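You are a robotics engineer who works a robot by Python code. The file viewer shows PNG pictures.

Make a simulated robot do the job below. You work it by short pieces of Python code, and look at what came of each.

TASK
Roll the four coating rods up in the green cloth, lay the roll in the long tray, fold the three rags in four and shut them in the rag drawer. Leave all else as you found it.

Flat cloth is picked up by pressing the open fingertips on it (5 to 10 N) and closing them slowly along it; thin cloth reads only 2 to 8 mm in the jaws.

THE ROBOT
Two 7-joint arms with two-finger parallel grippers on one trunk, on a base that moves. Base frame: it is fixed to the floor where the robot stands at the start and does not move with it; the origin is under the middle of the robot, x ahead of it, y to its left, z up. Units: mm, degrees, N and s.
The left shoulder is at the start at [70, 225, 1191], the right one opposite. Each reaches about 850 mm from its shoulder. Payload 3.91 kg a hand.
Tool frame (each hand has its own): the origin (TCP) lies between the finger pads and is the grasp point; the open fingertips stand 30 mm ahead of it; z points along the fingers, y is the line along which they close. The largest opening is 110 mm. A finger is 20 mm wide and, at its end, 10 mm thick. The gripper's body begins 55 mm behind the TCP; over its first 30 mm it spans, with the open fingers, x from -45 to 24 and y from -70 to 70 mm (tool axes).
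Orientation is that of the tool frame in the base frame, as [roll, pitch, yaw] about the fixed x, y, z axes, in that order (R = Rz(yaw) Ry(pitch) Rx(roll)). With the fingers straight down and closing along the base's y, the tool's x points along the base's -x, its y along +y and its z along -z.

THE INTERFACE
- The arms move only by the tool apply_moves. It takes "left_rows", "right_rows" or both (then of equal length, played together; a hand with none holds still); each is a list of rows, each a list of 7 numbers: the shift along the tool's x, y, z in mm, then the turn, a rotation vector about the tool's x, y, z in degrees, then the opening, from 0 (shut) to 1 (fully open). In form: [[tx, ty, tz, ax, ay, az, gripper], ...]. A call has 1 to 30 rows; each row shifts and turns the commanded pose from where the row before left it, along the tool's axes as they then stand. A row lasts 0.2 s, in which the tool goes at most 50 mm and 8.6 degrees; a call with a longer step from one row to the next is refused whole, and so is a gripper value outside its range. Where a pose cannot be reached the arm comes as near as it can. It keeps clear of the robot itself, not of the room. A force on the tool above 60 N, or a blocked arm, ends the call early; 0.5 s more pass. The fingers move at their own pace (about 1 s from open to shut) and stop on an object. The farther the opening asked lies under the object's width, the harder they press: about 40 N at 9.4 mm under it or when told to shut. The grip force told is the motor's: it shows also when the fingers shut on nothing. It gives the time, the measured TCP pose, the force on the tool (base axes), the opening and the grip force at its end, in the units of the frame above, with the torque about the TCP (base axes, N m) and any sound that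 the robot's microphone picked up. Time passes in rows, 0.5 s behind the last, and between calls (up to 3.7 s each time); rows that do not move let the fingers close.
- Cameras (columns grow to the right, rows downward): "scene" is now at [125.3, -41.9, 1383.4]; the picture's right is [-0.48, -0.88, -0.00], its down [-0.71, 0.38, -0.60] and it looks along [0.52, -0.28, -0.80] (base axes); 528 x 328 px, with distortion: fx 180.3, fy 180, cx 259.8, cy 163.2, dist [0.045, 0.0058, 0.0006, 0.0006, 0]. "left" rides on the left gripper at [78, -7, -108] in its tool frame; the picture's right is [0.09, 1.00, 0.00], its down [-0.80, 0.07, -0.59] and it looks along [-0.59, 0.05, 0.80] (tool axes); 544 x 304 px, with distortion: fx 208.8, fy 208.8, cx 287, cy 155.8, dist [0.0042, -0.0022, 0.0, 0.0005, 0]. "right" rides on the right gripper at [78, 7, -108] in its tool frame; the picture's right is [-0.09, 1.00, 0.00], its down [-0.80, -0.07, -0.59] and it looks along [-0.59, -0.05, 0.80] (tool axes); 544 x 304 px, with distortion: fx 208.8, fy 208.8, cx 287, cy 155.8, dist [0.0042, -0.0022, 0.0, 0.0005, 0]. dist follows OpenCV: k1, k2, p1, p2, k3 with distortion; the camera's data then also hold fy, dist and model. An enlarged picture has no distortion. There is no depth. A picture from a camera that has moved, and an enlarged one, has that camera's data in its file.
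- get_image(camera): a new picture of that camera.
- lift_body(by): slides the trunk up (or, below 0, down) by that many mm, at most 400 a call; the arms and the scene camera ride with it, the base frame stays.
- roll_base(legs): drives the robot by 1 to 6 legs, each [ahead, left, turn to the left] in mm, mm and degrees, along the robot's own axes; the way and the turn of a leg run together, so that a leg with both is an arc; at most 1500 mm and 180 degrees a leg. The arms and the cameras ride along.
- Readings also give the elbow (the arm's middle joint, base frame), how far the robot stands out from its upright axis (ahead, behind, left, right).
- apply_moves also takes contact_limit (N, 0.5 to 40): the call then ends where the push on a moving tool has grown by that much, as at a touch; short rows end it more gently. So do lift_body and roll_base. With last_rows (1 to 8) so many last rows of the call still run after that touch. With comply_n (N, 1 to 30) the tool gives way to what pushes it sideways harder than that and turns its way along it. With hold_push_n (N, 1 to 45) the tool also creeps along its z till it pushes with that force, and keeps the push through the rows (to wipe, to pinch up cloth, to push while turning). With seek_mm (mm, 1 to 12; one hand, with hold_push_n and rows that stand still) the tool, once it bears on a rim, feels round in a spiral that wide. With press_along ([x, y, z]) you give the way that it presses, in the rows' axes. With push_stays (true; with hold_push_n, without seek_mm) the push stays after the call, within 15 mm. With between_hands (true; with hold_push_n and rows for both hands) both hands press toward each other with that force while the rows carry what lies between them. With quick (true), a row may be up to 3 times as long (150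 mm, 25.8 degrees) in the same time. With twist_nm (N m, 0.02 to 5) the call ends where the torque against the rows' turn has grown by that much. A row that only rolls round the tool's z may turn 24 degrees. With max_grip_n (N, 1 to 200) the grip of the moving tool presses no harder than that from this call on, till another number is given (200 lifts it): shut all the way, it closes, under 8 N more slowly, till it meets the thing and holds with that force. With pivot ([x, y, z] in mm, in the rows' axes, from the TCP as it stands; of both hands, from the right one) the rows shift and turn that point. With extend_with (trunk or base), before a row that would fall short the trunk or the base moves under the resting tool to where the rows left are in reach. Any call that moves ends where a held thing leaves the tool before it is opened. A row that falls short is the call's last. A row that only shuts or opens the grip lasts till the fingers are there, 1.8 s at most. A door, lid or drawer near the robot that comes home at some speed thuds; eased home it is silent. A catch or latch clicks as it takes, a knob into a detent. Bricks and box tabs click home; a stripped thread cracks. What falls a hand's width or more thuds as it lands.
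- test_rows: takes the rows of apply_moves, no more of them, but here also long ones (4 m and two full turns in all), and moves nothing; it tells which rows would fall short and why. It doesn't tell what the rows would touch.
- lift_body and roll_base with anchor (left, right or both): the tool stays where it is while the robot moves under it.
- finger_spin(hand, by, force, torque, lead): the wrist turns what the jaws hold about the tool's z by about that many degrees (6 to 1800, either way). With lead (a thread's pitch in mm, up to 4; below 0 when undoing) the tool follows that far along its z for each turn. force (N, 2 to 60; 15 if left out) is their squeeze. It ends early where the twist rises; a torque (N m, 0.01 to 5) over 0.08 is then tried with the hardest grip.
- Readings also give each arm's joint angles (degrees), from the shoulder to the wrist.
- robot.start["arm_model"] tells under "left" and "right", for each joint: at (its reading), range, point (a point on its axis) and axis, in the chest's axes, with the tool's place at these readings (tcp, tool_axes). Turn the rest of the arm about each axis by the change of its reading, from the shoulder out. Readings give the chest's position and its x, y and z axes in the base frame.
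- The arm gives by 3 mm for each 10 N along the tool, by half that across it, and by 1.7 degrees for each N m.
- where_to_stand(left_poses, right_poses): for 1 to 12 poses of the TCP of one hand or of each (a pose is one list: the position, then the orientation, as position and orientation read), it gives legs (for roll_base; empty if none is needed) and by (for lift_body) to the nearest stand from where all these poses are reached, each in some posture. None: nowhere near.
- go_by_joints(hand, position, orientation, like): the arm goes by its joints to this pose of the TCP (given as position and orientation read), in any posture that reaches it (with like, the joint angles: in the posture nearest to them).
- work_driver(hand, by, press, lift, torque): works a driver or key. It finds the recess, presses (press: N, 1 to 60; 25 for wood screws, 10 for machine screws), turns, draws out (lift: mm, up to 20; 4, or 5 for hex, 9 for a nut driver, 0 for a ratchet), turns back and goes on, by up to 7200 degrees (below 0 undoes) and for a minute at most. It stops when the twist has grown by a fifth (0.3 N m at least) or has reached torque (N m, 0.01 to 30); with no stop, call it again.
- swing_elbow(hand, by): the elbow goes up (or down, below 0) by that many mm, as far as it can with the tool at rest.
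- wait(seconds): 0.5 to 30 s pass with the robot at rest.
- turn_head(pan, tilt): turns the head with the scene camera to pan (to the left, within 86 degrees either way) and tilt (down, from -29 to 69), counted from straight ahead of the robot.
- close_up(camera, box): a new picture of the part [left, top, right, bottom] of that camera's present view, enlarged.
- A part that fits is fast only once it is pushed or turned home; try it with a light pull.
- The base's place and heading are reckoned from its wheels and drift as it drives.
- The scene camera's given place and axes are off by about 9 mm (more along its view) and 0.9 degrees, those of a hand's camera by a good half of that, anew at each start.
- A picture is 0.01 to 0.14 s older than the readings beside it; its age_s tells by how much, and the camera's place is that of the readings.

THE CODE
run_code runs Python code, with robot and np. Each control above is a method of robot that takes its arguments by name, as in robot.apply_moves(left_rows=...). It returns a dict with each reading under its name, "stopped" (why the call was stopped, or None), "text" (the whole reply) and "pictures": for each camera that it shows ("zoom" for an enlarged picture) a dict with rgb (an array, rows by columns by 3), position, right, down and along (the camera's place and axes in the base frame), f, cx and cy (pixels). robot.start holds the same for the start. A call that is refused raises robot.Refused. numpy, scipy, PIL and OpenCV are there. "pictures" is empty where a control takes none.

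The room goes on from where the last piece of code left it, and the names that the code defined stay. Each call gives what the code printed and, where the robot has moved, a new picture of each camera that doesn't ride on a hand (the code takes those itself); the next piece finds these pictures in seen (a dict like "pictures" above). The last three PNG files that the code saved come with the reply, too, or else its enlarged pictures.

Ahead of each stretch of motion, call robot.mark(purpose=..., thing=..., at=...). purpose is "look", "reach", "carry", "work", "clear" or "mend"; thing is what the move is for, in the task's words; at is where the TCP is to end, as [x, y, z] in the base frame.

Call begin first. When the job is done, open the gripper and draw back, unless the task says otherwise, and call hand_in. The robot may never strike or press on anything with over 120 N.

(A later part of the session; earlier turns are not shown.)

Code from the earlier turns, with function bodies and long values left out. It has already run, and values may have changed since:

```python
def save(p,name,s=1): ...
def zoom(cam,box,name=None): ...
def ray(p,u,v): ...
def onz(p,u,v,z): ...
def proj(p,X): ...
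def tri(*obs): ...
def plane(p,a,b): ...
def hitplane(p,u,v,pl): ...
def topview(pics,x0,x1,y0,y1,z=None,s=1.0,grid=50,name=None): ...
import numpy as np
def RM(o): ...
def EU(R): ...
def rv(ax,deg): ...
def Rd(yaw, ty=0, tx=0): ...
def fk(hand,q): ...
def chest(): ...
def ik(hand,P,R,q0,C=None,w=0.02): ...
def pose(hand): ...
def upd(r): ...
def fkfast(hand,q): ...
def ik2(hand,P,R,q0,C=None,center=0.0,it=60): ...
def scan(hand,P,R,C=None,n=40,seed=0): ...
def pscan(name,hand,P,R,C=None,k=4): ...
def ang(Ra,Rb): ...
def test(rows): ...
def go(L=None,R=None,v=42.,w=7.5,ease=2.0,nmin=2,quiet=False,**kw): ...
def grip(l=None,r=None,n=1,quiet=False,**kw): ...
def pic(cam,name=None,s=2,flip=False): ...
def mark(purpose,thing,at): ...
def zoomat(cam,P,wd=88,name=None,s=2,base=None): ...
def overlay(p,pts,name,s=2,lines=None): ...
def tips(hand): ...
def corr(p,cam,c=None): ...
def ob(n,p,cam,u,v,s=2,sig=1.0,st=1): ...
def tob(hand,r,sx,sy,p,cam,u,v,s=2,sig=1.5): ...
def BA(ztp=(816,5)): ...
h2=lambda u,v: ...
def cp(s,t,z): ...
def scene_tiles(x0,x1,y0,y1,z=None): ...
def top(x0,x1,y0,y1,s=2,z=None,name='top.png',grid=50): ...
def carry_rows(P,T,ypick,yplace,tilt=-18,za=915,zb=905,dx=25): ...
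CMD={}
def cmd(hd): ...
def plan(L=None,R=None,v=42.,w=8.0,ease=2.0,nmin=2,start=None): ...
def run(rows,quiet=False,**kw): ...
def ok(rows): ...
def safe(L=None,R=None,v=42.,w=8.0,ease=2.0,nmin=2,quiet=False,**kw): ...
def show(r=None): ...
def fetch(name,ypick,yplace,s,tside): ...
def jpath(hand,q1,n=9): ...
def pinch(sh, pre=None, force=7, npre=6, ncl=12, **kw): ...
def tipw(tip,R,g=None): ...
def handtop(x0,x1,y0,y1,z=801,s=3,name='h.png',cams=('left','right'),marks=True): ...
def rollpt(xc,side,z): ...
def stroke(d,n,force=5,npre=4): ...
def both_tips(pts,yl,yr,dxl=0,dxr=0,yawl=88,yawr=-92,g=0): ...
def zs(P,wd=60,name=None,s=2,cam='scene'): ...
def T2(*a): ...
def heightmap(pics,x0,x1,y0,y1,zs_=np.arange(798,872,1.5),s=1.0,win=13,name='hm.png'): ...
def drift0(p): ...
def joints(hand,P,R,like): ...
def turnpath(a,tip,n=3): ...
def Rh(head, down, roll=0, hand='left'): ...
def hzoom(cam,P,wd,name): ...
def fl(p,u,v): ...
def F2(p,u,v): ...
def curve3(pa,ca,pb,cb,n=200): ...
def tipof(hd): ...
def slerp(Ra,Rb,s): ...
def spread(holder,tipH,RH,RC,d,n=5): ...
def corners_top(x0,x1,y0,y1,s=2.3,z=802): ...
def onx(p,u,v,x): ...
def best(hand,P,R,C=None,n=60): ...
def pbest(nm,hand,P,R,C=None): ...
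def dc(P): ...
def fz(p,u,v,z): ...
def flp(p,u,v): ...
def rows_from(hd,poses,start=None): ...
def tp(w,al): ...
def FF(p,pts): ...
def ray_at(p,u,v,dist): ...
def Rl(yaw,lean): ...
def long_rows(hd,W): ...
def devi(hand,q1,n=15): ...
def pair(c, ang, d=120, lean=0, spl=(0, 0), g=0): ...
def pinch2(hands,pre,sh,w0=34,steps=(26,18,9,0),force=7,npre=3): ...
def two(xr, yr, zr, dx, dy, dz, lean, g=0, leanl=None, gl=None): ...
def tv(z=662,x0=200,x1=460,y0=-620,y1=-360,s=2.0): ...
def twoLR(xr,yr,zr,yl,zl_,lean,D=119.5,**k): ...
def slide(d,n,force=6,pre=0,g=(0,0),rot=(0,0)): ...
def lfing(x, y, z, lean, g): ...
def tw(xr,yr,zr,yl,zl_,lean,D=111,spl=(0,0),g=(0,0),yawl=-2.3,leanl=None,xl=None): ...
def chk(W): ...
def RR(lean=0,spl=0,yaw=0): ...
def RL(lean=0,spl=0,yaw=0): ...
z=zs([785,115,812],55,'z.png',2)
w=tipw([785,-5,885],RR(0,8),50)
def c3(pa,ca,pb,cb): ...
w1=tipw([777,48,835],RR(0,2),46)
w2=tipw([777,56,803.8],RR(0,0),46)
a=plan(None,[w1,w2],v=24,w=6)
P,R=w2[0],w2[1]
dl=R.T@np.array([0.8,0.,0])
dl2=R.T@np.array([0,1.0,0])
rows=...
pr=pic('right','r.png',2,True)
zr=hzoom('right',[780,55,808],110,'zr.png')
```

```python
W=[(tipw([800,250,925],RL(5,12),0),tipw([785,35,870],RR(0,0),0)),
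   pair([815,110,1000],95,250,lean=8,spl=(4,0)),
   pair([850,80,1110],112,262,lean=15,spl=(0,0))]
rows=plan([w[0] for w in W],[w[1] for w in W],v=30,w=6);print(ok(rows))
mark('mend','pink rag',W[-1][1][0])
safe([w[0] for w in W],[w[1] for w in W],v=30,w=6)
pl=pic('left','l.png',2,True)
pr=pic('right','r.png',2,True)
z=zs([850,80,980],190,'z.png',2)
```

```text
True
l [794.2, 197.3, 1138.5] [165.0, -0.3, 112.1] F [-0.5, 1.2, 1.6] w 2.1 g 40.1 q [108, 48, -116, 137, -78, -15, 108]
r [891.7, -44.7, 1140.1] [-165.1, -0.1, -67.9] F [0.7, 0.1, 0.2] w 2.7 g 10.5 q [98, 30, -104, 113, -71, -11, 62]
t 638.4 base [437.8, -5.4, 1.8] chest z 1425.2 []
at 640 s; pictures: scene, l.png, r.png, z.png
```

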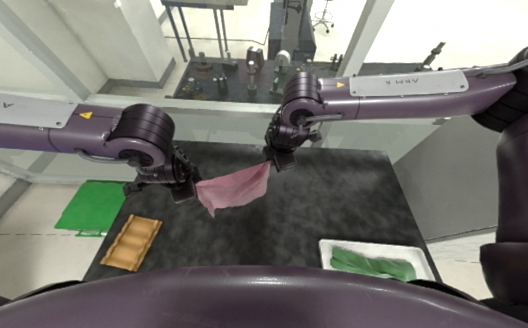

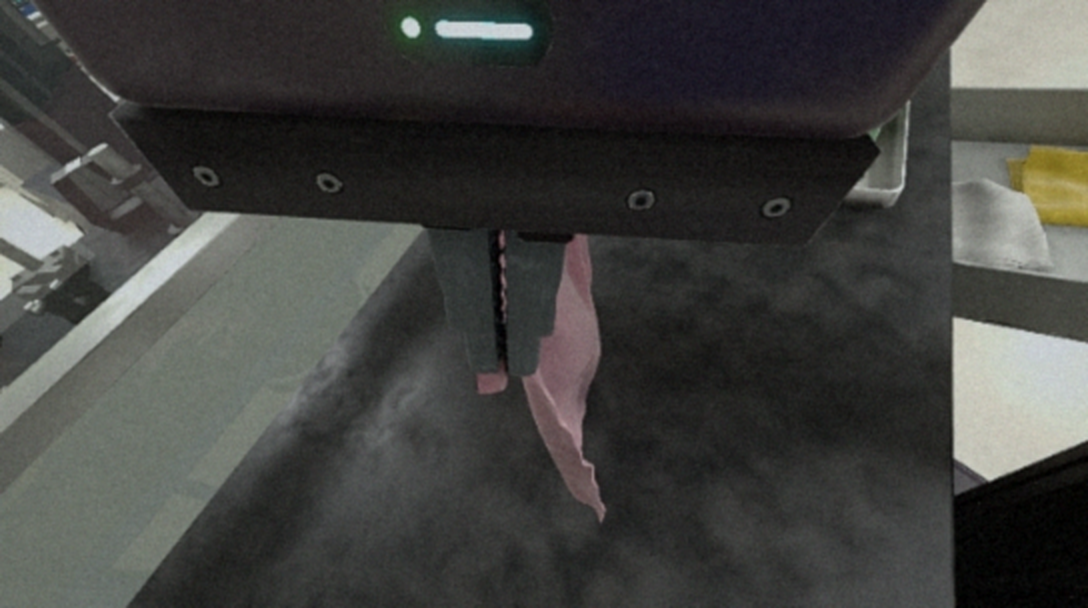

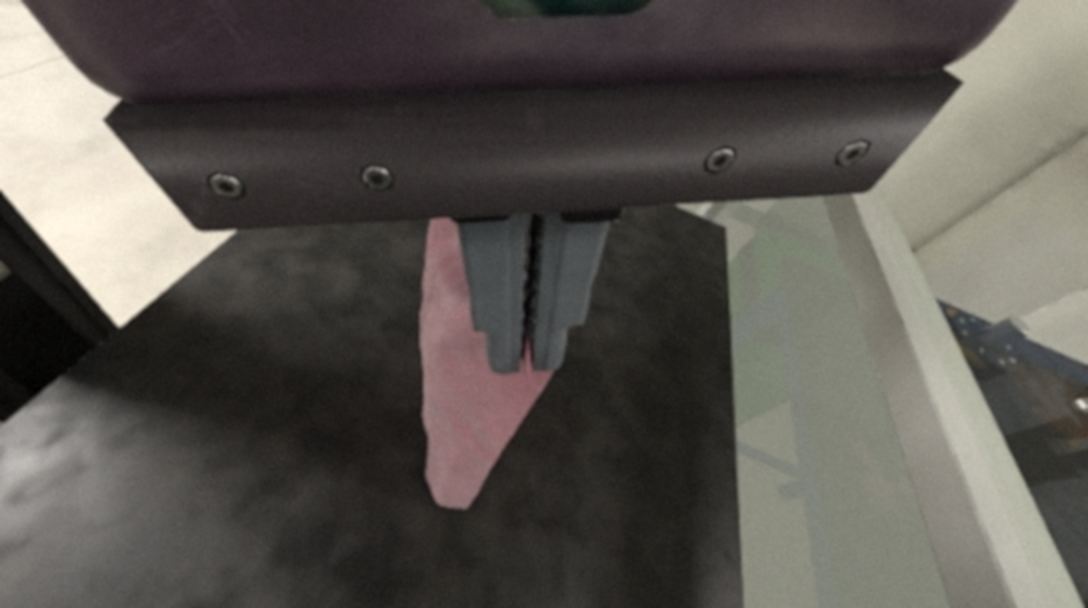

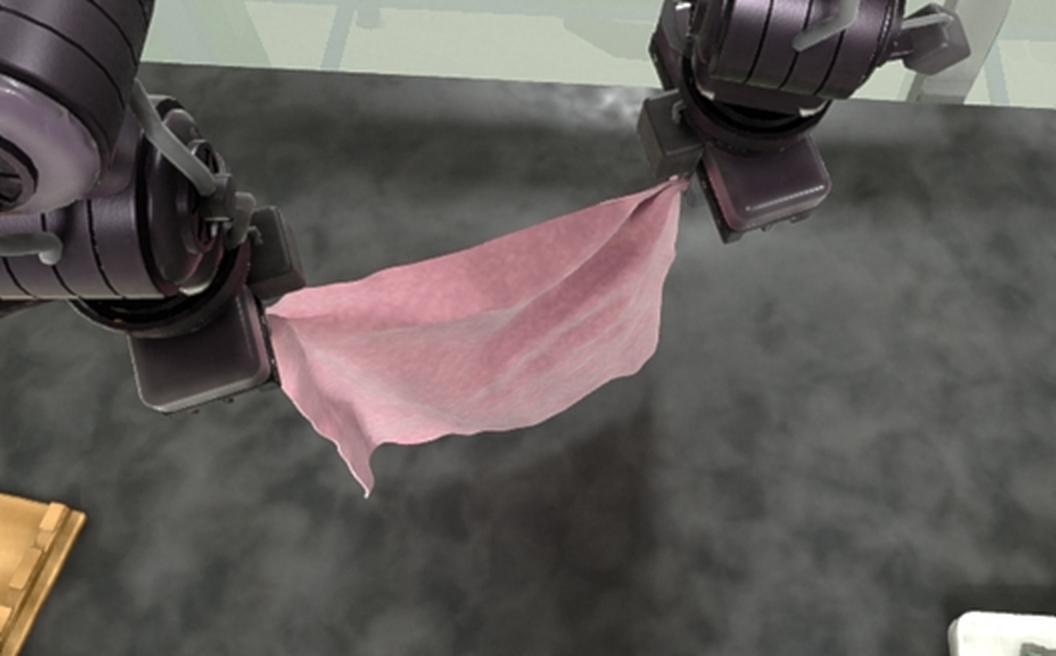

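```python
ANG=128;u_=np.array([np.cos(np.radians(ANG)),np.sin(np.radians(ANG)),0]);f_=np.array([u_[1],-u_[0],0]);C0=np.array([790,45,0.])
def pp(s,z,lean,d=276,g=0,ds=0,dz=0):
    L,R_=pair(C0+f_*s+[0,0,z],ANG,d,lean=lean,g=g)
    return (L[0]+f_*ds/2+[0,0,dz/2],L[1],L[2]),(R_[0]-f_*ds/2-[0,0,dz/2],R_[1],R_[2])
Wt=[pp(130,1115,20),pp(130,1060,20),pp(0,1045,15),pp(-125,925,-5),pp(-30,870,-15),pp(50,815,-5)]
chk(Wt)
print([ (w[0][0].round(),w[1][0].round()) for w in Wt])
```

```text
0 every row is in reach
1 every row is in reach
2 every row is in reach
3 every row is in reach
4 every row is in reach
5 every row is in reach
[(array([ 799.,  227., 1143.]), array([ 969.,   10., 1143.])), (array([ 799.,  227., 1088.]), array([ 969.,   10., 1088.])), (array([ 699.,  149., 1074.]), array([ 869.,  -69., 1074.])), (array([609.,  78., 955.]), array([ 779., -139.,  955.])), (array([688., 140., 899.]), array([857., -77., 899.])), (array([746., 186., 845.]), array([916., -31., 845.]))]
at 642 s; pictures: scene
```

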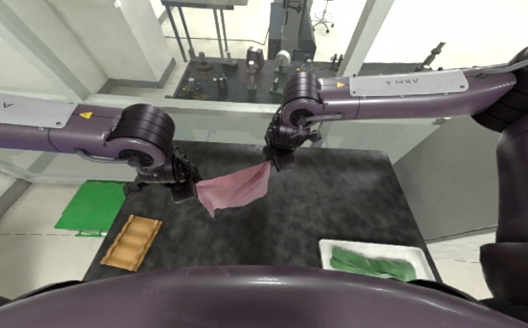

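```python
w=pp(140,1120,20,d=275)
mark('mend','pink rag',w[1][0])
safe([w[0]],[w[1]],v=18,w=5)
pl=pic('left','l.png',2,True)
pr=pic('right','r.png',2,True)
z=zs(C0+f_*140+[0,0,980],190,'z.png',2)
```

```text
l [808.2, 232.1, 1148.2] [160.2, -0.2, 128.0] F [-0.5, 0.0, 2.6] w 2.1 g 40.0 q [116, 46, -124, 136, -78, -15, 123]
r [976.6, 17.5, 1148.1] [-159.8, -0.1, -51.9] F [-0.2, 0.5, -2.4] w 2.7 g 10.4 q [97, 21, -104, 93, -62, -6, 36]
t 644.1 base [437.8, -5.4, 1.8] chest z 1425.7 []
at 645 s; pictures: scene, l.png, r.png, z.png
```

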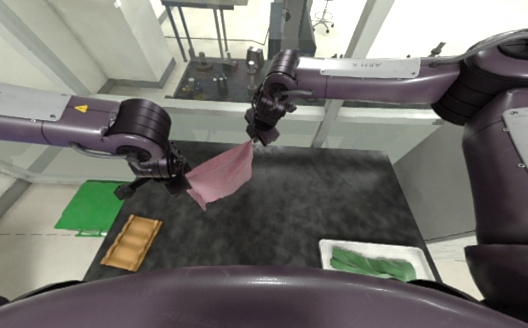

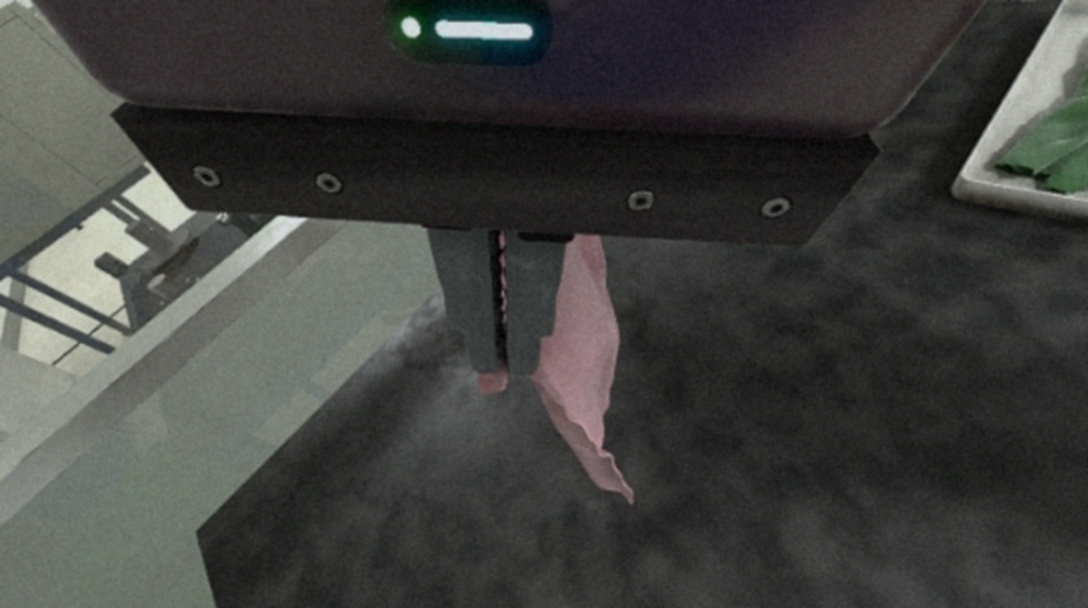

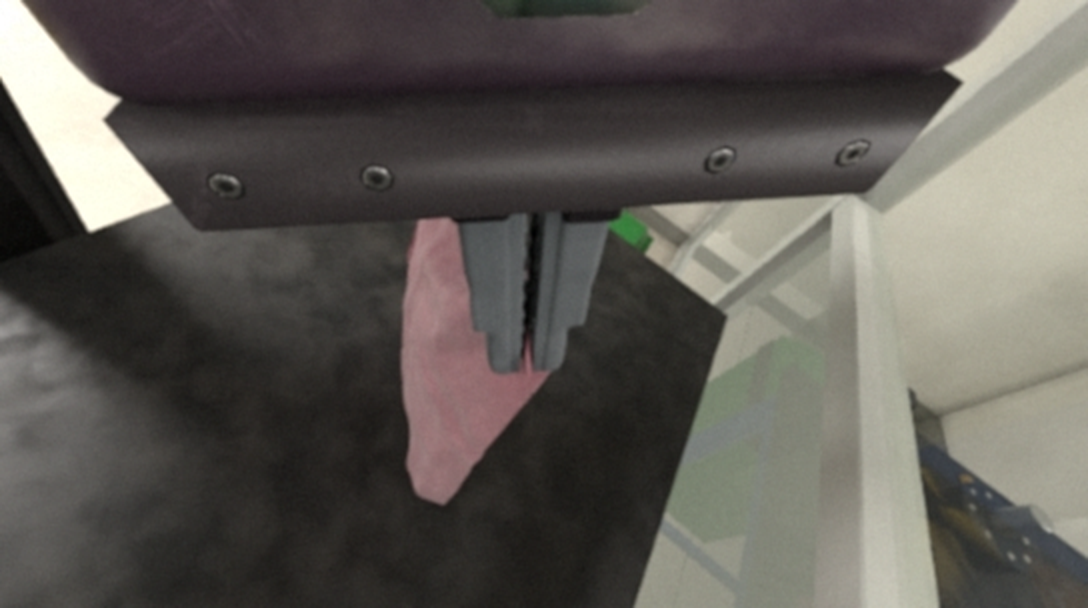

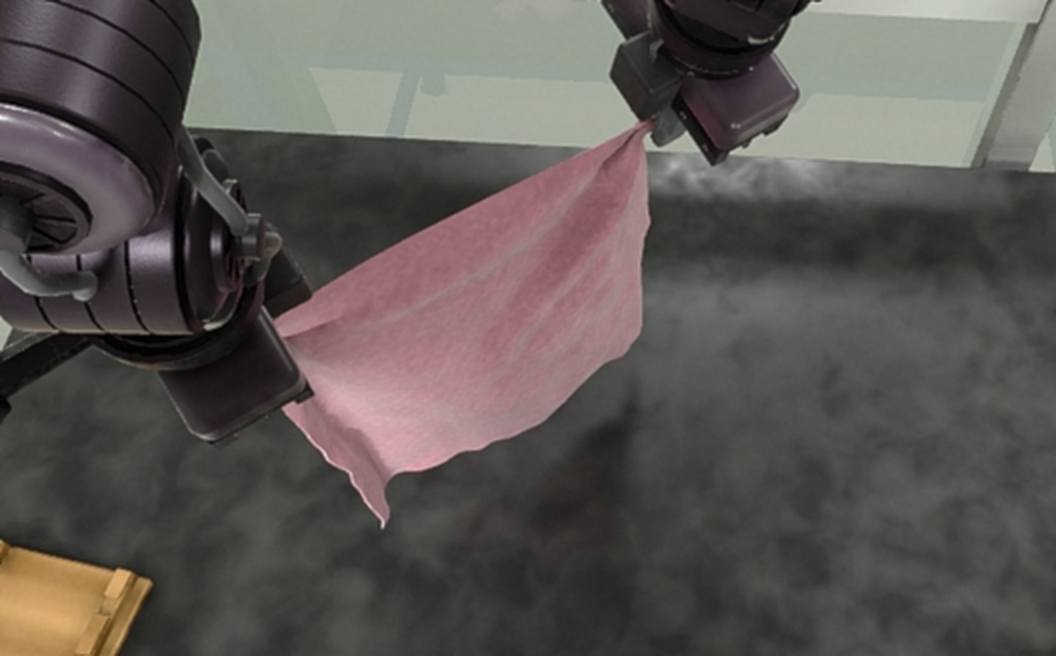

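```python
def loc(P): 
    P=np.array(P);return np.array([(P-C0)@f_,(P-C0)@u_,P[2]]).round(1)
def L2(t): return loc(t[0]),t[1]
print('tips',loc(tipof('left')),loc(tipof('right')))
print('D',L2(T2(F2(pl,632,503),(z,385,527))))
print('Dfold',L2(T2(F2(pl,603,452),(z,390,478))))
for q,s_ in [((445,505),(641,330)),((415,495),(625,353)),((407,465),(603,362))]:
    print(L2(T2(F2(pr,*q),(z,*s_))))
o=curve3(z,[(648,170),(650,220),(642,260),(641,300)],pr,FF(pr,[(548,375),(520,410),(490,447),(470,470),(445,505)]));print([loc(p) for p in o])
zr=hzoom('right',C0+f_*140-u_*125+[0,0,900],130,'zr.png')
z2=zs(C0+f_*140-u_*110+[0,0,960],70,'z.png',2)
```

```text
tips [ 139.7  136.3 1120. ] [ 140.5 -136.6 1119.9]
D (array([131.5, 134.1, 835.9]), [1.3, 1.3])
Dfold (array([143.5, 108.9, 887.9]), [2.8, 2.8])
(array([ 181. , -133.8,  802.3]), [5.9, 5.9])
(array([ 163.3, -116.1,  792.4]), [5.8, 5.8])
(array([153.6, -91.5, 815.1]), [9.5, 9.5])
(648, 170) (array([1004.6,   33.8, 1049.4]), [0.0, 0.0]) [580.4 180.5]
(650, 220) (array([1006.6,   33.8,  985.3]), [0.0, 0.0]) [612.1 142.7]
(642, 260) (array([1010. ,   41.7,  923.6]), [0.1, 0.1]) [625.4 125.2]
(641, 300) (array([1014.4,   44.6,  851.8]), [0.1, 0.1]) [640.5 104.1]
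[array([ 162.2, -140.9, 1049.4]), array([ 163.8, -142.2,  985.3]), array([ 171.3, -138. ,  923.6]), array([ 176.6, -138.5,  851.8])]
at 645 s; pictures: zr.png, z.png
```

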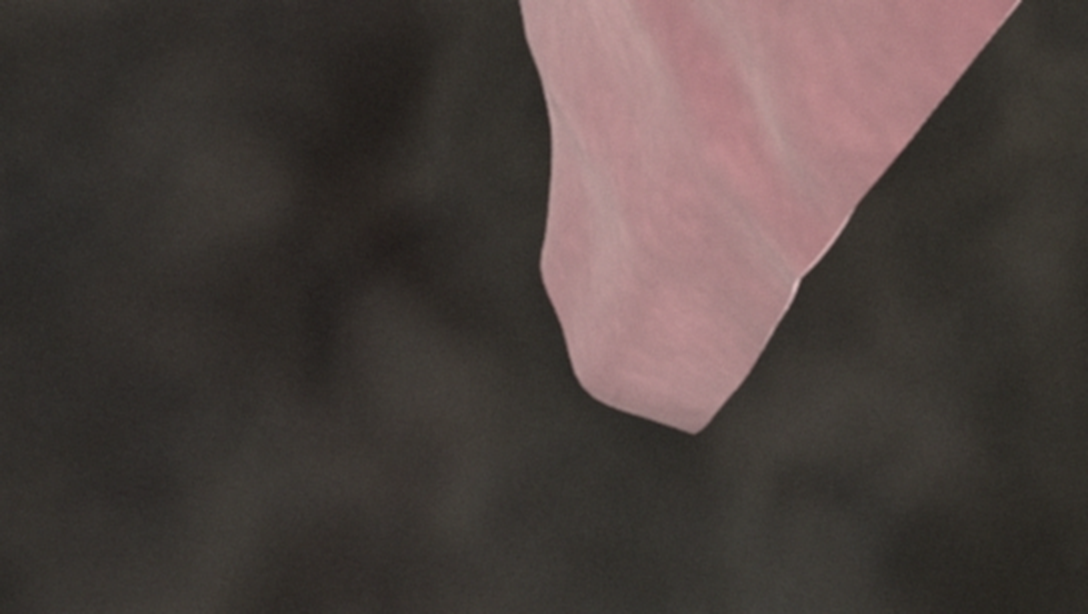

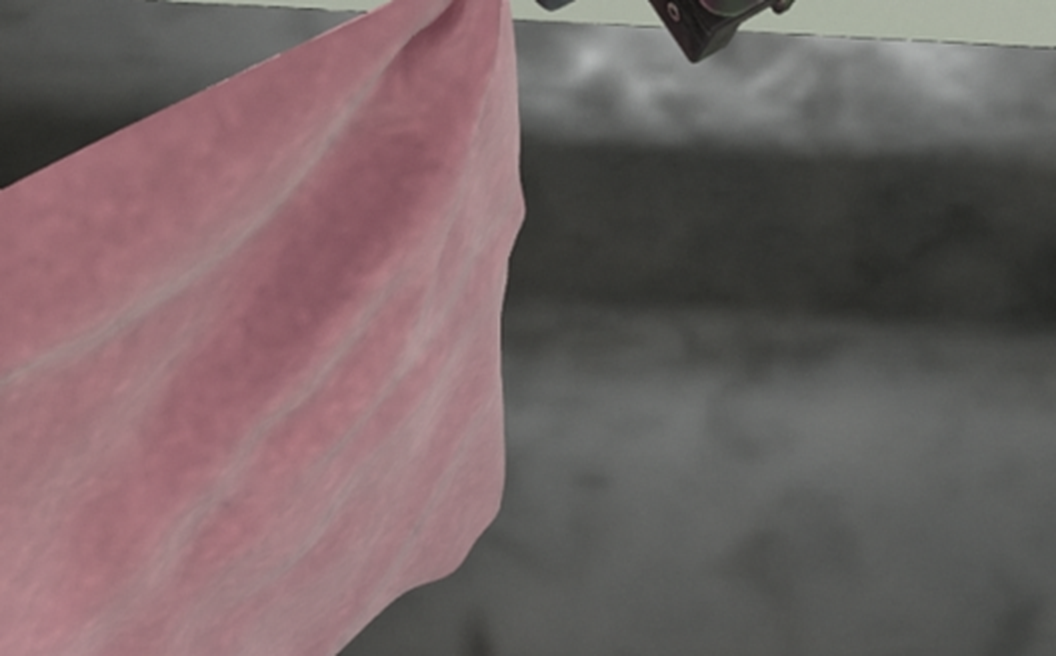

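```python
W=[pp(138,1074,20,dz=-24),pp(60,1066,20,dz=-25),pp(-15,1057,16,dz=-25),pp(-60,1020,10,dz=-25),pp(-98,978,3,dz=-24),pp(-120,942,-5,dz=-22)]
rows=plan([w[0] for w in W],[w[1] for w in W],v=20,w=5);print(ok(rows),len(rows['left_rows']))
mark('work','pink rag',W[-1][1][0])
safe([w[0] for w in W],[w[1] for w in W],v=20,w=5)
pl=pic('left','l.png',2,True)
pr=pic('right','r.png',2,True)
z=zs(C0+f_*0+[0,0,820],190,'z.png',2)
```

```text
True 21
l [613.4, 79.4, 960.4] [-175.2, 0.0, 128.2] F [1.5, -0.8, 1.8] w 2.1 g 39.8 q [73, 21, -127, 126, -57, -34, 134]
r [782.0, -138.2, 982.3] [175.1, 0.0, -52.0] F [1.1, 2.8, 1.1] w 2.7 g 10.0 q [84, 35, -120, 112, -64, -14, 39]
t 649.5 base [437.8, -5.4, 1.8] chest z 1425.3 []
at 650 s; pictures: scene, l.png, r.png, z.png
```

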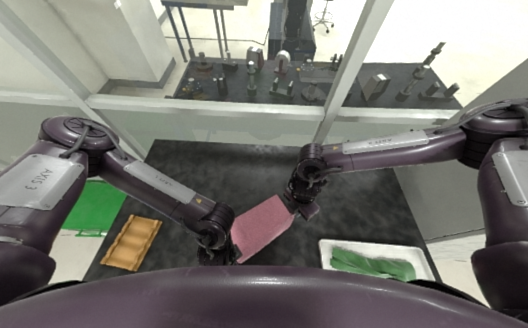

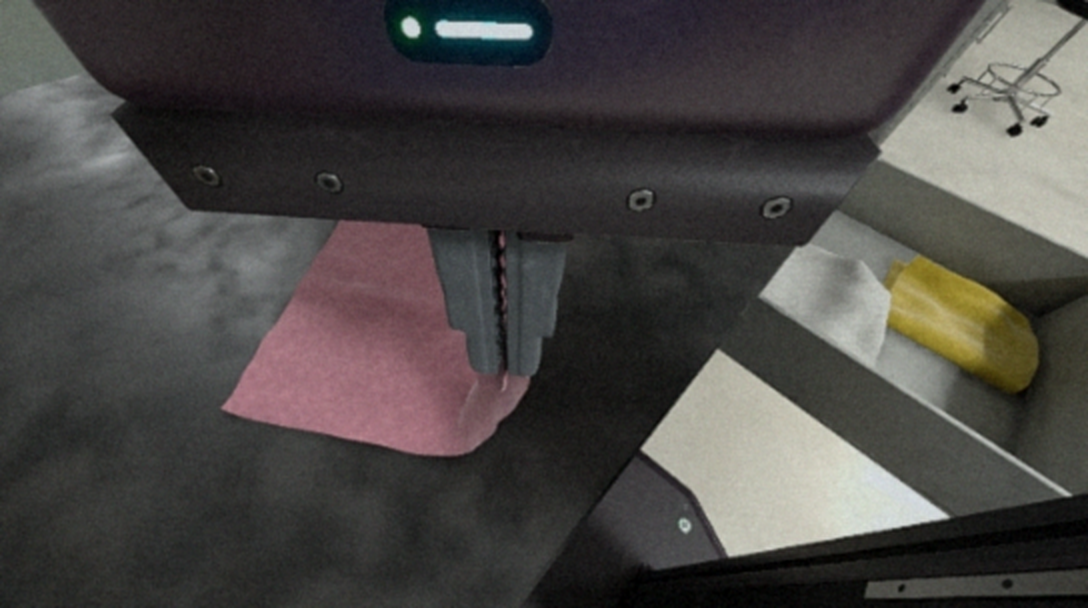

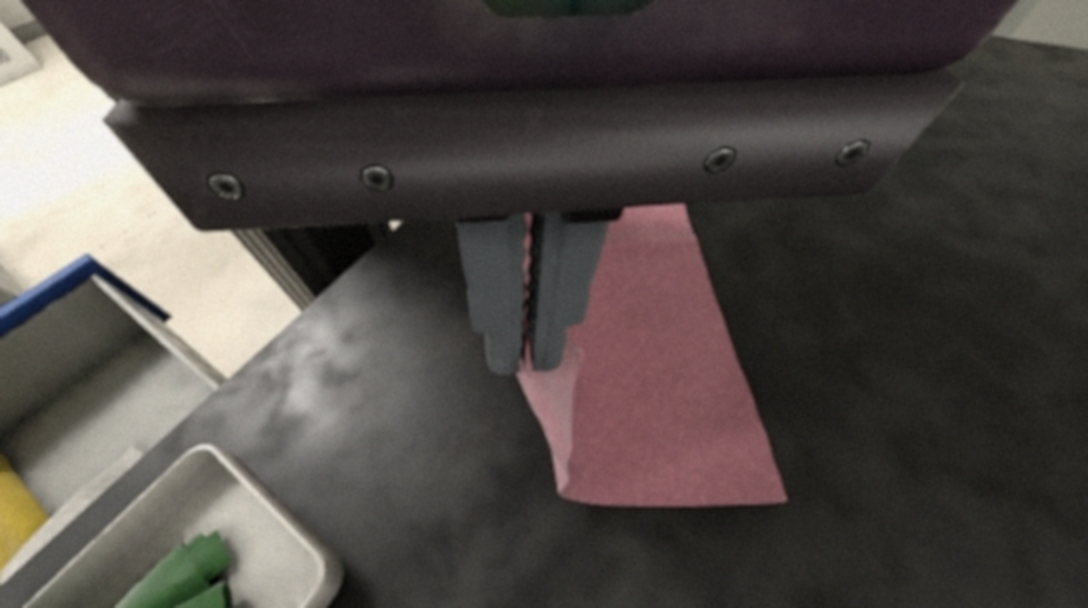

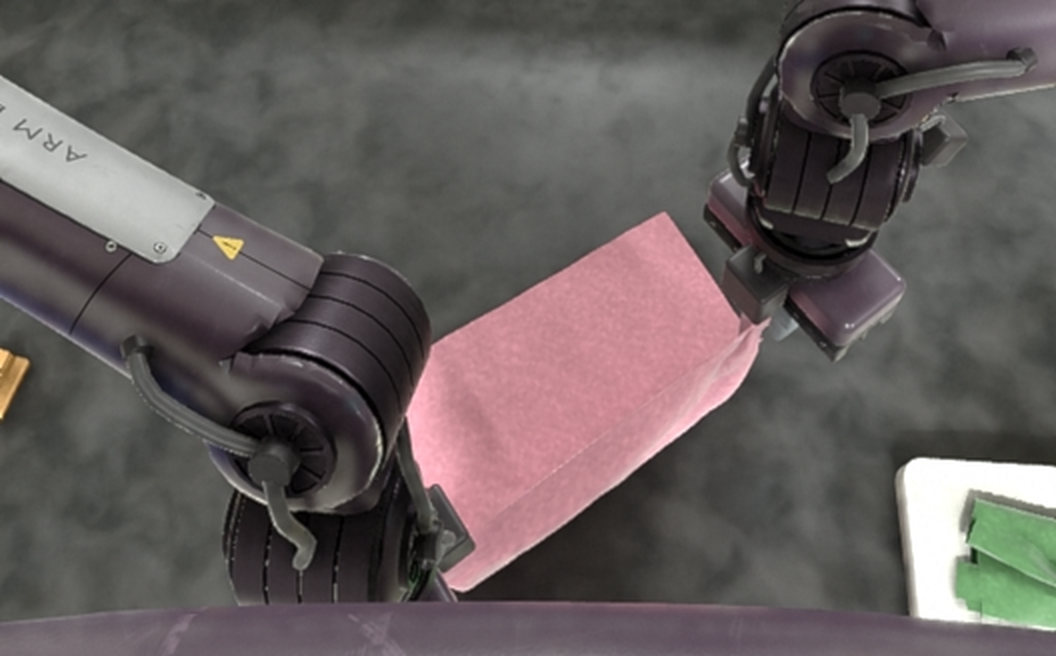

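```python
D_=fz(pl,222,408,801);C_=fz(pr,787,499,801)
print('D',loc(D_),'C',loc(C_),loc(onz(z,*h2(665,212),801)),np.linalg.norm(D_-C_))
print('left edge',[loc(fz(pl,*q,801)) for q in [(300,428),(360,442),(410,452)]])
print('right edge',[loc(fz(pr,*q,801)) for q in [(700,503),(640,505),(600,505)]])
print('hem',[loc(fz(pl,*q,801)) for q in [(280,315),(335,222)]],[loc(fz(pr,*q,801)) for q in [(740,370),(687,208)]])
print('tips',loc(tipof('left')),loc(tipof('right')))
```

```text
D [ 52.7 131.7 801. ] C [  29.8 -179.7  801. ] [  21.9 -178.8  801. ] 312.2345538163238
left edge [array([  1.3, 138.2, 801. ]), array([-37.2, 142.3, 801. ]), array([-68.6, 144.7, 801. ])]
right edge [array([ -21.8, -176.7,  801. ]), array([ -57.9, -174.1,  801. ]), array([ -82.1, -171.7,  801. ])]
hem [array([ 46.5,  60.5, 801. ]), array([ 40.3, -37.8, 801. ])] [array([ 36.2, -94.6, 801. ]), array([ 54.5,  75.4, 801. ])]
tips [-120.5  135.8  930.5] [-121.7 -139.4  952.4]
at 650 s; pictures: none, as the robot has not moved
```

```python
def pq(sl,tl,hl,sr,tr,hr,lean,g=(0,0),ang=None,leanr=None):
    ang=ANG if ang is None else ang
    u=np.array([np.cos(np.radians(ang)),np.sin(np.radians(ang)),0])
    Lr=rv(u,-lean)@Rd(ang);Rr=rv(u,-(lean if leanr is None else leanr))@Rd(ang+180)
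    return tipw(C0+f_*sl+u_*tl+[0,0,800+hl],Lr,g[0]),tipw(C0+f_*sr+u_*tr+[0,0,800+hr],Rr,g[1])
W=[pq(-95,133,100,-95,-142,118,-14,ang=127),pq(-47,128,68,-45,-147,80,-18,ang=126),pq(-9,124,36,-5,-151,42,-16,ang=125,leanr=-22),pq(6,122,18,12,-153,20,-10,ang=124,leanr=-24),pq(11,122,7,17,-153,8,-6,ang=124,leanr=-25)]
rows=plan([w[0] for w in W],[w[1] for w in W],v=16,w=5);print(ok(rows),len(rows['left_rows']))
mark('work','pink rag',W[-1][1][0])
safe([w[0] for w in W],[w[1] for w in W],v=16,w=5)
zl=hzoom('left',tipof('left')+f_*5,150,'zl.png');zr=hzoom('right',tipof('right')-f_*10,150,'zr.png')
z=zs(C0+f_*-40+[0,0,805],170,'z.png',2)
```

```text
NOT OK right hand would fall short: row 14, 15, 16 (row 14: joint 3 at its end (1 is at the shoulder); short by 15.0 mm and 1.0 degrees; another posture of the arm reaches the last pose; with extend_with the robot looks for a place from which the rows are in reach)
False 16
NOT OK right hand would fall short: row 14, 15, 16 (row 14: joint 3 at its end (1 is at the shoulder); short by 15.0 mm and 1.0 degrees; another posture of the arm reaches the last pose; with extend_with the robot looks for a place from which the rows are in reach)
Traceback (most recent call last):
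  File "code276", line 9, in <module>
    safe([w[0] for w in W],[w[1] for w in W],v=16,w=5)
    ~~~~^^^^^^^^^^^^^^^^^^^^^^^^^^^^^^^^^^^^^^^^^^^^^^
AssertionError
at 650 s; pictures: scene
```

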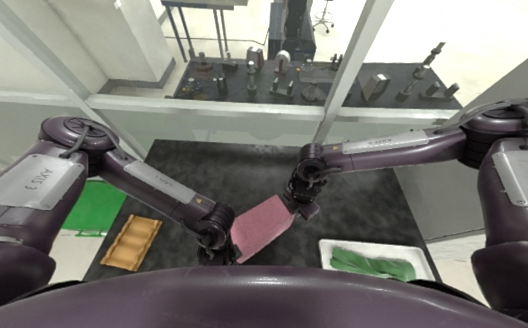

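```python
W=[pq(-95,133,100,-95,-142,118,-14,ang=127),pq(-47,128,68,-45,-147,80,-18,ang=126),pq(-9,124,36,-5,-151,42,-15,ang=125,leanr=-16),pq(6,122,18,12,-153,20,-10,ang=124,leanr=-13),pq(11,122,7,17,-153,7,-6,ang=124,leanr=-11)]
rows=plan([w[0] for w in W],[w[1] for w in W],v=16,w=5);print(ok(rows),len(rows['left_rows']))
mark('work','pink rag',W[-1][1][0])
safe([w[0] for w in W],[w[1] for w in W],v=16,w=5)
zl=hzoom('left',tipof('left')+f_*5,150,'zl.png');zr=hzoom('right',tipof('right')-f_*10,150,'zr.png')
z=zs(C0+f_*-40+[0,0,805],170,'z.png',2)
```

```text
True 15
l [726.3, 149.8, 837.5] [-174.1, 0.0, 124.0] F [0.0, 0.3, 4.0] w 2.1 g 39.9 q [62, 32, -124, 95, -42, -21, 90]
r [902.7, -61.4, 836.0] [168.8, 0.1, -55.8] F [0.9, 1.0, -1.8] w 2.7 g 10.8 q [64, -4, -125, 39, -59, 10, 20]
t 653.2 base [437.8, -5.4, 1.8] chest z 1425.2 []
at 653 s; pictures: scene, zl.png, zr.png, z.png
```

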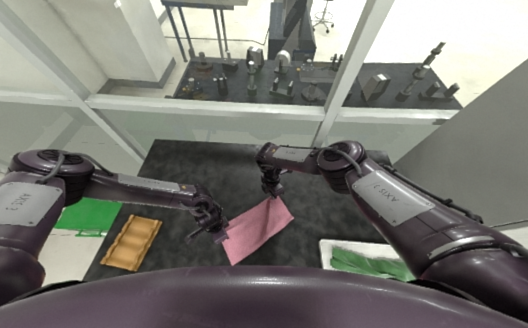

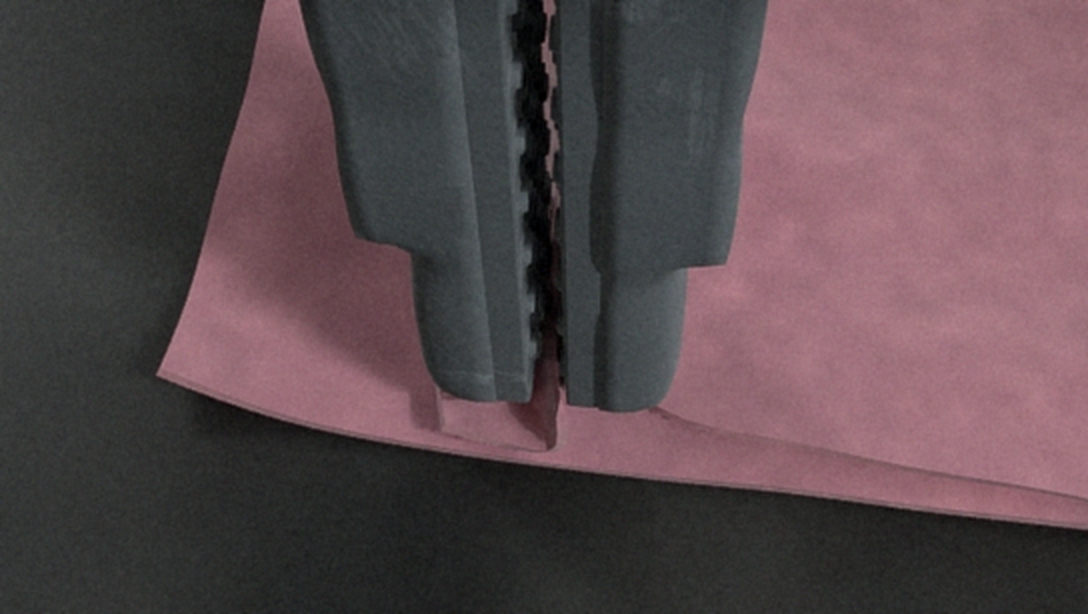

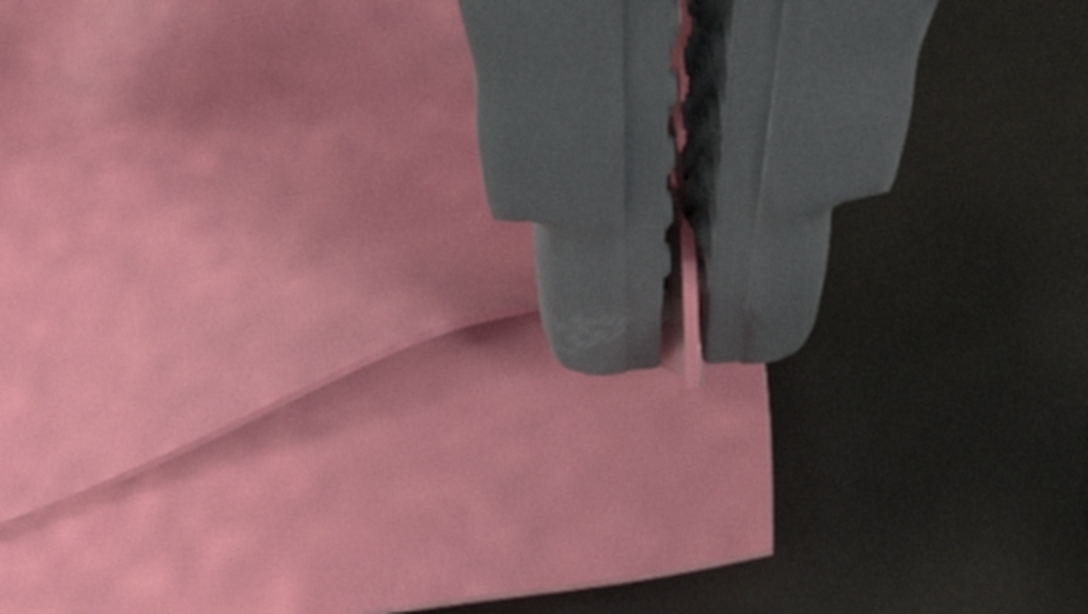

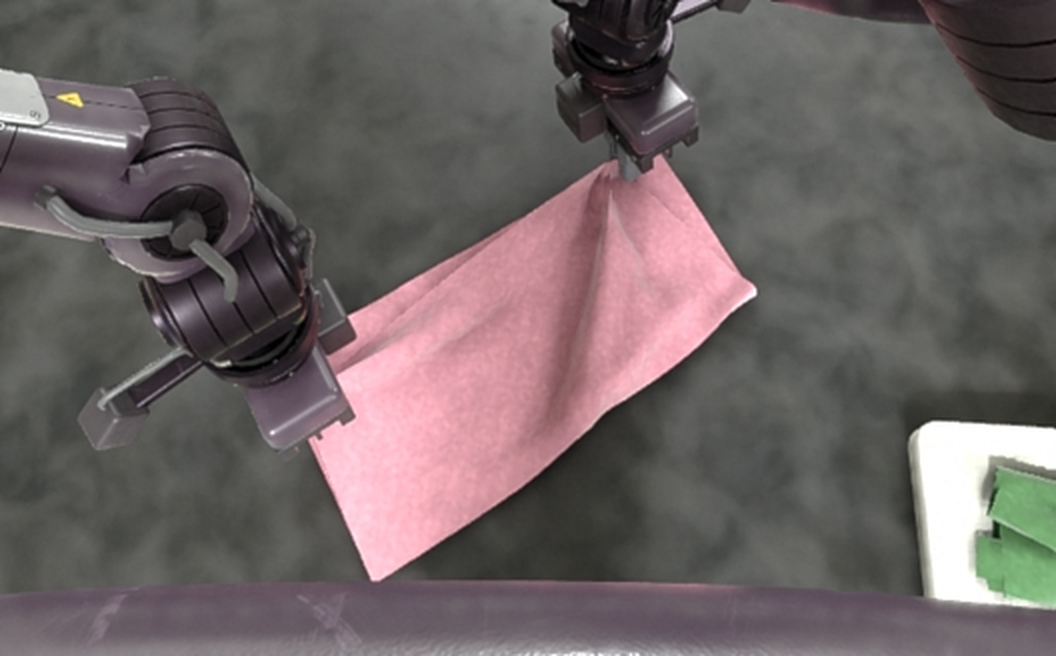

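```python
mark('work','pink rag',pq(11,122,7,16,-165,6,-6,ang=124,leanr=-11)[1][0])
W=[pq(11,122,6.5,16,-165,6,-6,ang=124,leanr=-11)]
safe([w[0] for w in W],[w[1] for w in W],v=5,w=5)
zr=hzoom('right',tipof('right')-f_*10,150,'zr0.png')
mark('clear','pink rag',pose('right')[0]+[0,0,8])
Ws=[pq(12,122,6.5,17,-165,7,-6,ang=124,leanr=-11,g=(10,10)),pq(15,122,7,19,-165,9,-6,ang=124,leanr=-11,g=(24,24)),pq(19,122,7.5,21,-165,11,-6,ang=124,leanr=-11,g=(38,36)),pq(22,122,8,22,-165,12,-6,ang=124,leanr=-11,g=(50,44)),pq(22,122,8,22,-165,12,-6,ang=124,leanr=-11,g=(50,44))]
run({'left_rows':rows_from('left',[w[0] for w in Ws]),'right_rows':rows_from('right',[w[1] for w in Ws])})
CMD.clear()
zl=hzoom('left',tipof('left')+f_*5,150,'zl.png');zr=hzoom('right',tipof('right')-f_*10,150,'zr.png')
z=zs(C0+f_*-40+[0,0,805],170,'z.png',2)
```

```text
l [728.1, 148.9, 836.8] [-174.2, 0.3, 124.1] F [2.8, -2.7, 4.4] w 2.1 g 40.2 q [62, 32, -124, 94, -41, -21, 89]
r [908.7, -68.9, 835.0] [168.8, 0.3, -55.7] F [-4.9, 5.0, -0.7] w 2.7 g 10.4 q [64, -3, -126, 38, -59, 11, 18]
t 654.5 base [437.8, -5.4, 1.8] chest z 1425.1 []
l [733.1, 157.8, 836.1] [-173.9, -0.4, 123.9] F [-1.1, 0.5, 1.2] w 49.8 g 0.2 q [63, 33, -124, 94, -42, -20, 88]
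r [914.5, -70.5, 842.3] [169.2, -0.5, -56.4] F [1.4, -0.5, -2.6] w 44.1 g 0.1 q [65, -3, -125, 39, -60, 10, 19]
t 656.5 base [437.8, -5.4, 1.8] chest z 1425.1 []
at 657 s; pictures: scene, zl.png, zr.png, z.png
```

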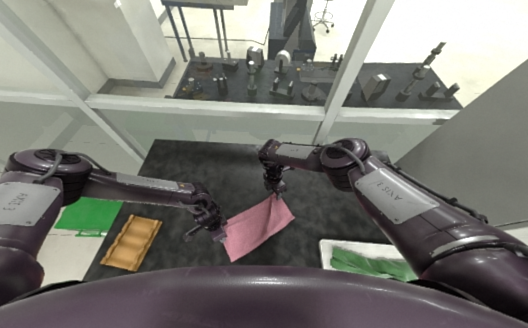

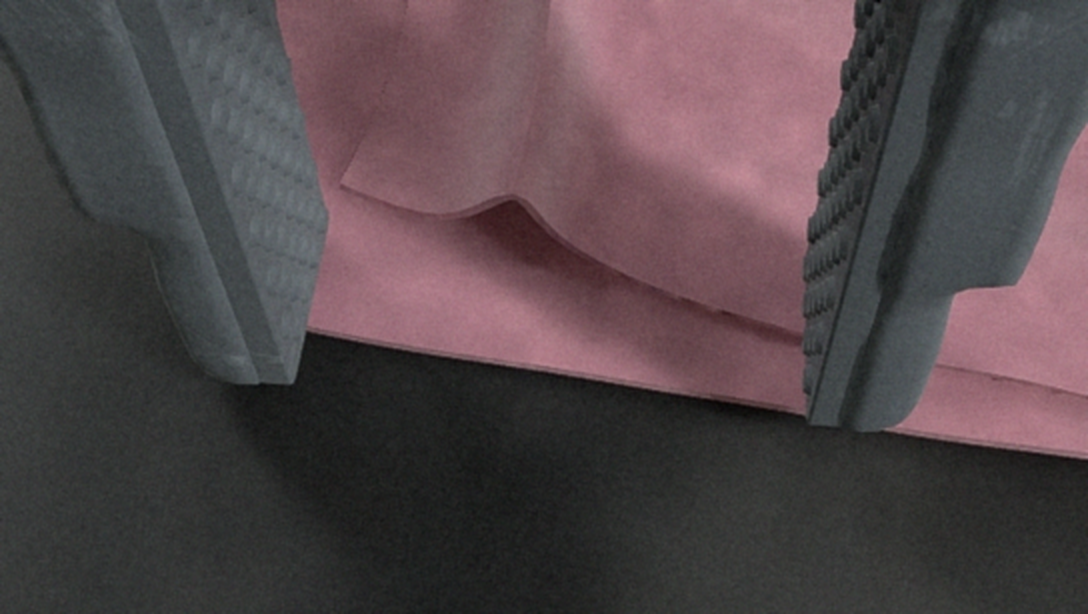

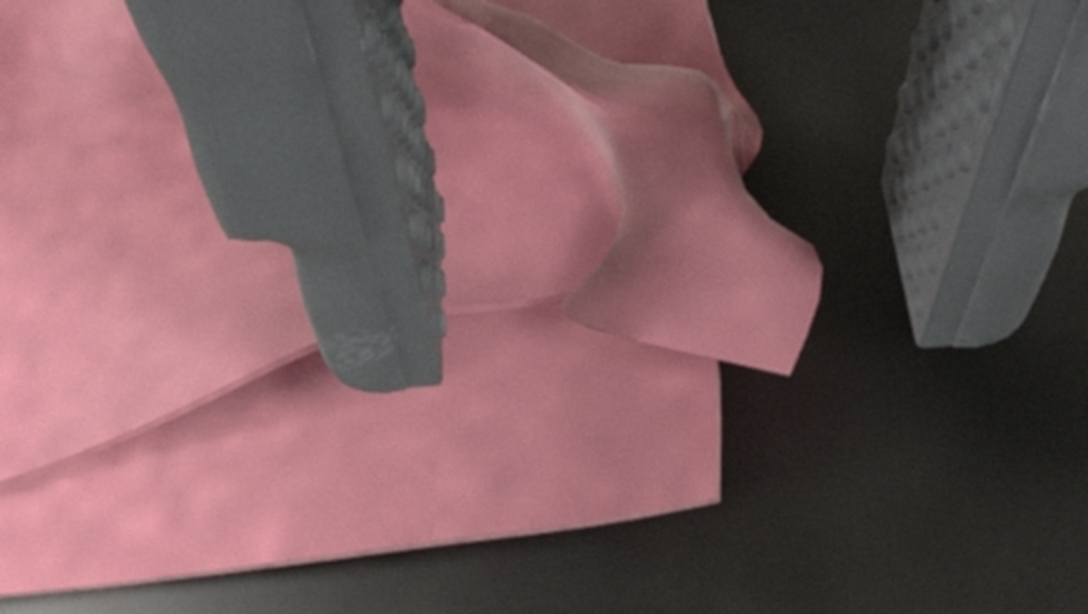

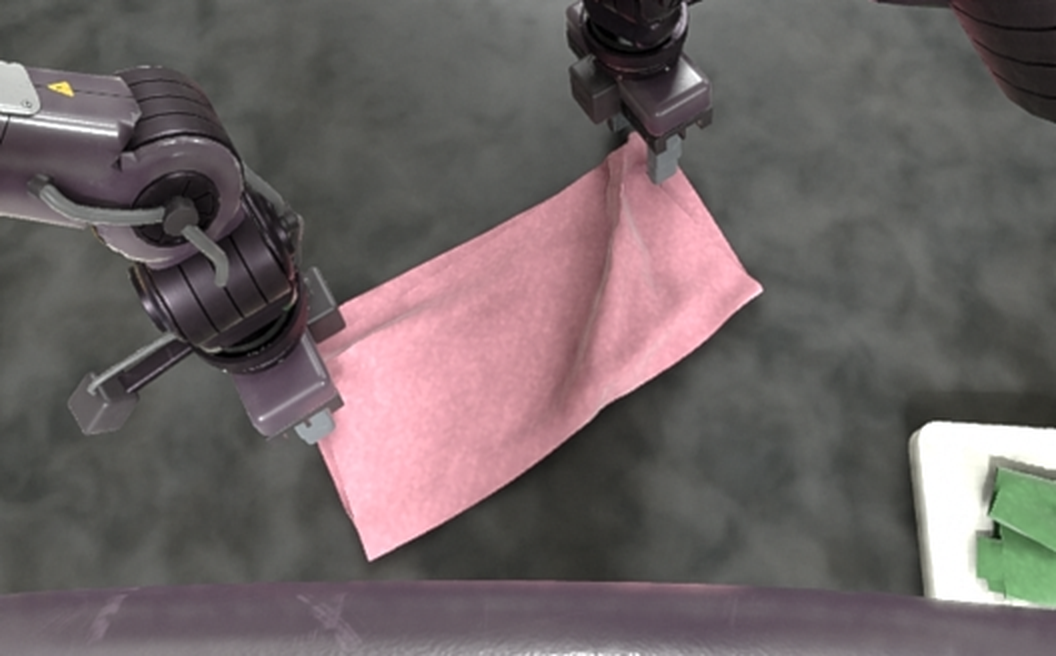

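```python
Pl,Rl_=pose('left');Pr,Rr_=pose('right')
wl=tipw([800,110,900],Rd(80),56);wr=tipw(C0+f_*-20+u_*-190+[0,0,880],Rd(270),30)
mark('clear','pink rag',wr[0])
safe([(Pl+[2,0,30],Rl_,50),wl],[(Pr+[-3,-3,28],Rr_,44),wr],v=30,w=8)
pl=pic('left','l.png',2,True)
zr=hzoom('right',C0+f_*-30+u_*-140+[0,0,805],170,'zr.png')
z=zs(C0+f_*-40+u_*-60+[0,0,805],130,'z.png',2)
```

```text
l [800.2, 110.0, 930.0] [-179.8, -0.1, 79.9] F [0.4, 1.5, 1.3] w 55.7 g 0.1 q [79, 24, -124, 100, -54, -16, 62]
r [890.6, -117.5, 909.8] [179.9, 0.1, -89.7] F [1.5, 1.4, -1.6] w 29.1 g 0.0 q [71, 27, -112, 82, -57, -13, 56]
t 659.7 base [437.8, -5.4, 1.8] chest z 1425.3 []
at 660 s; pictures: scene, l.png, zr.png, z.png
```

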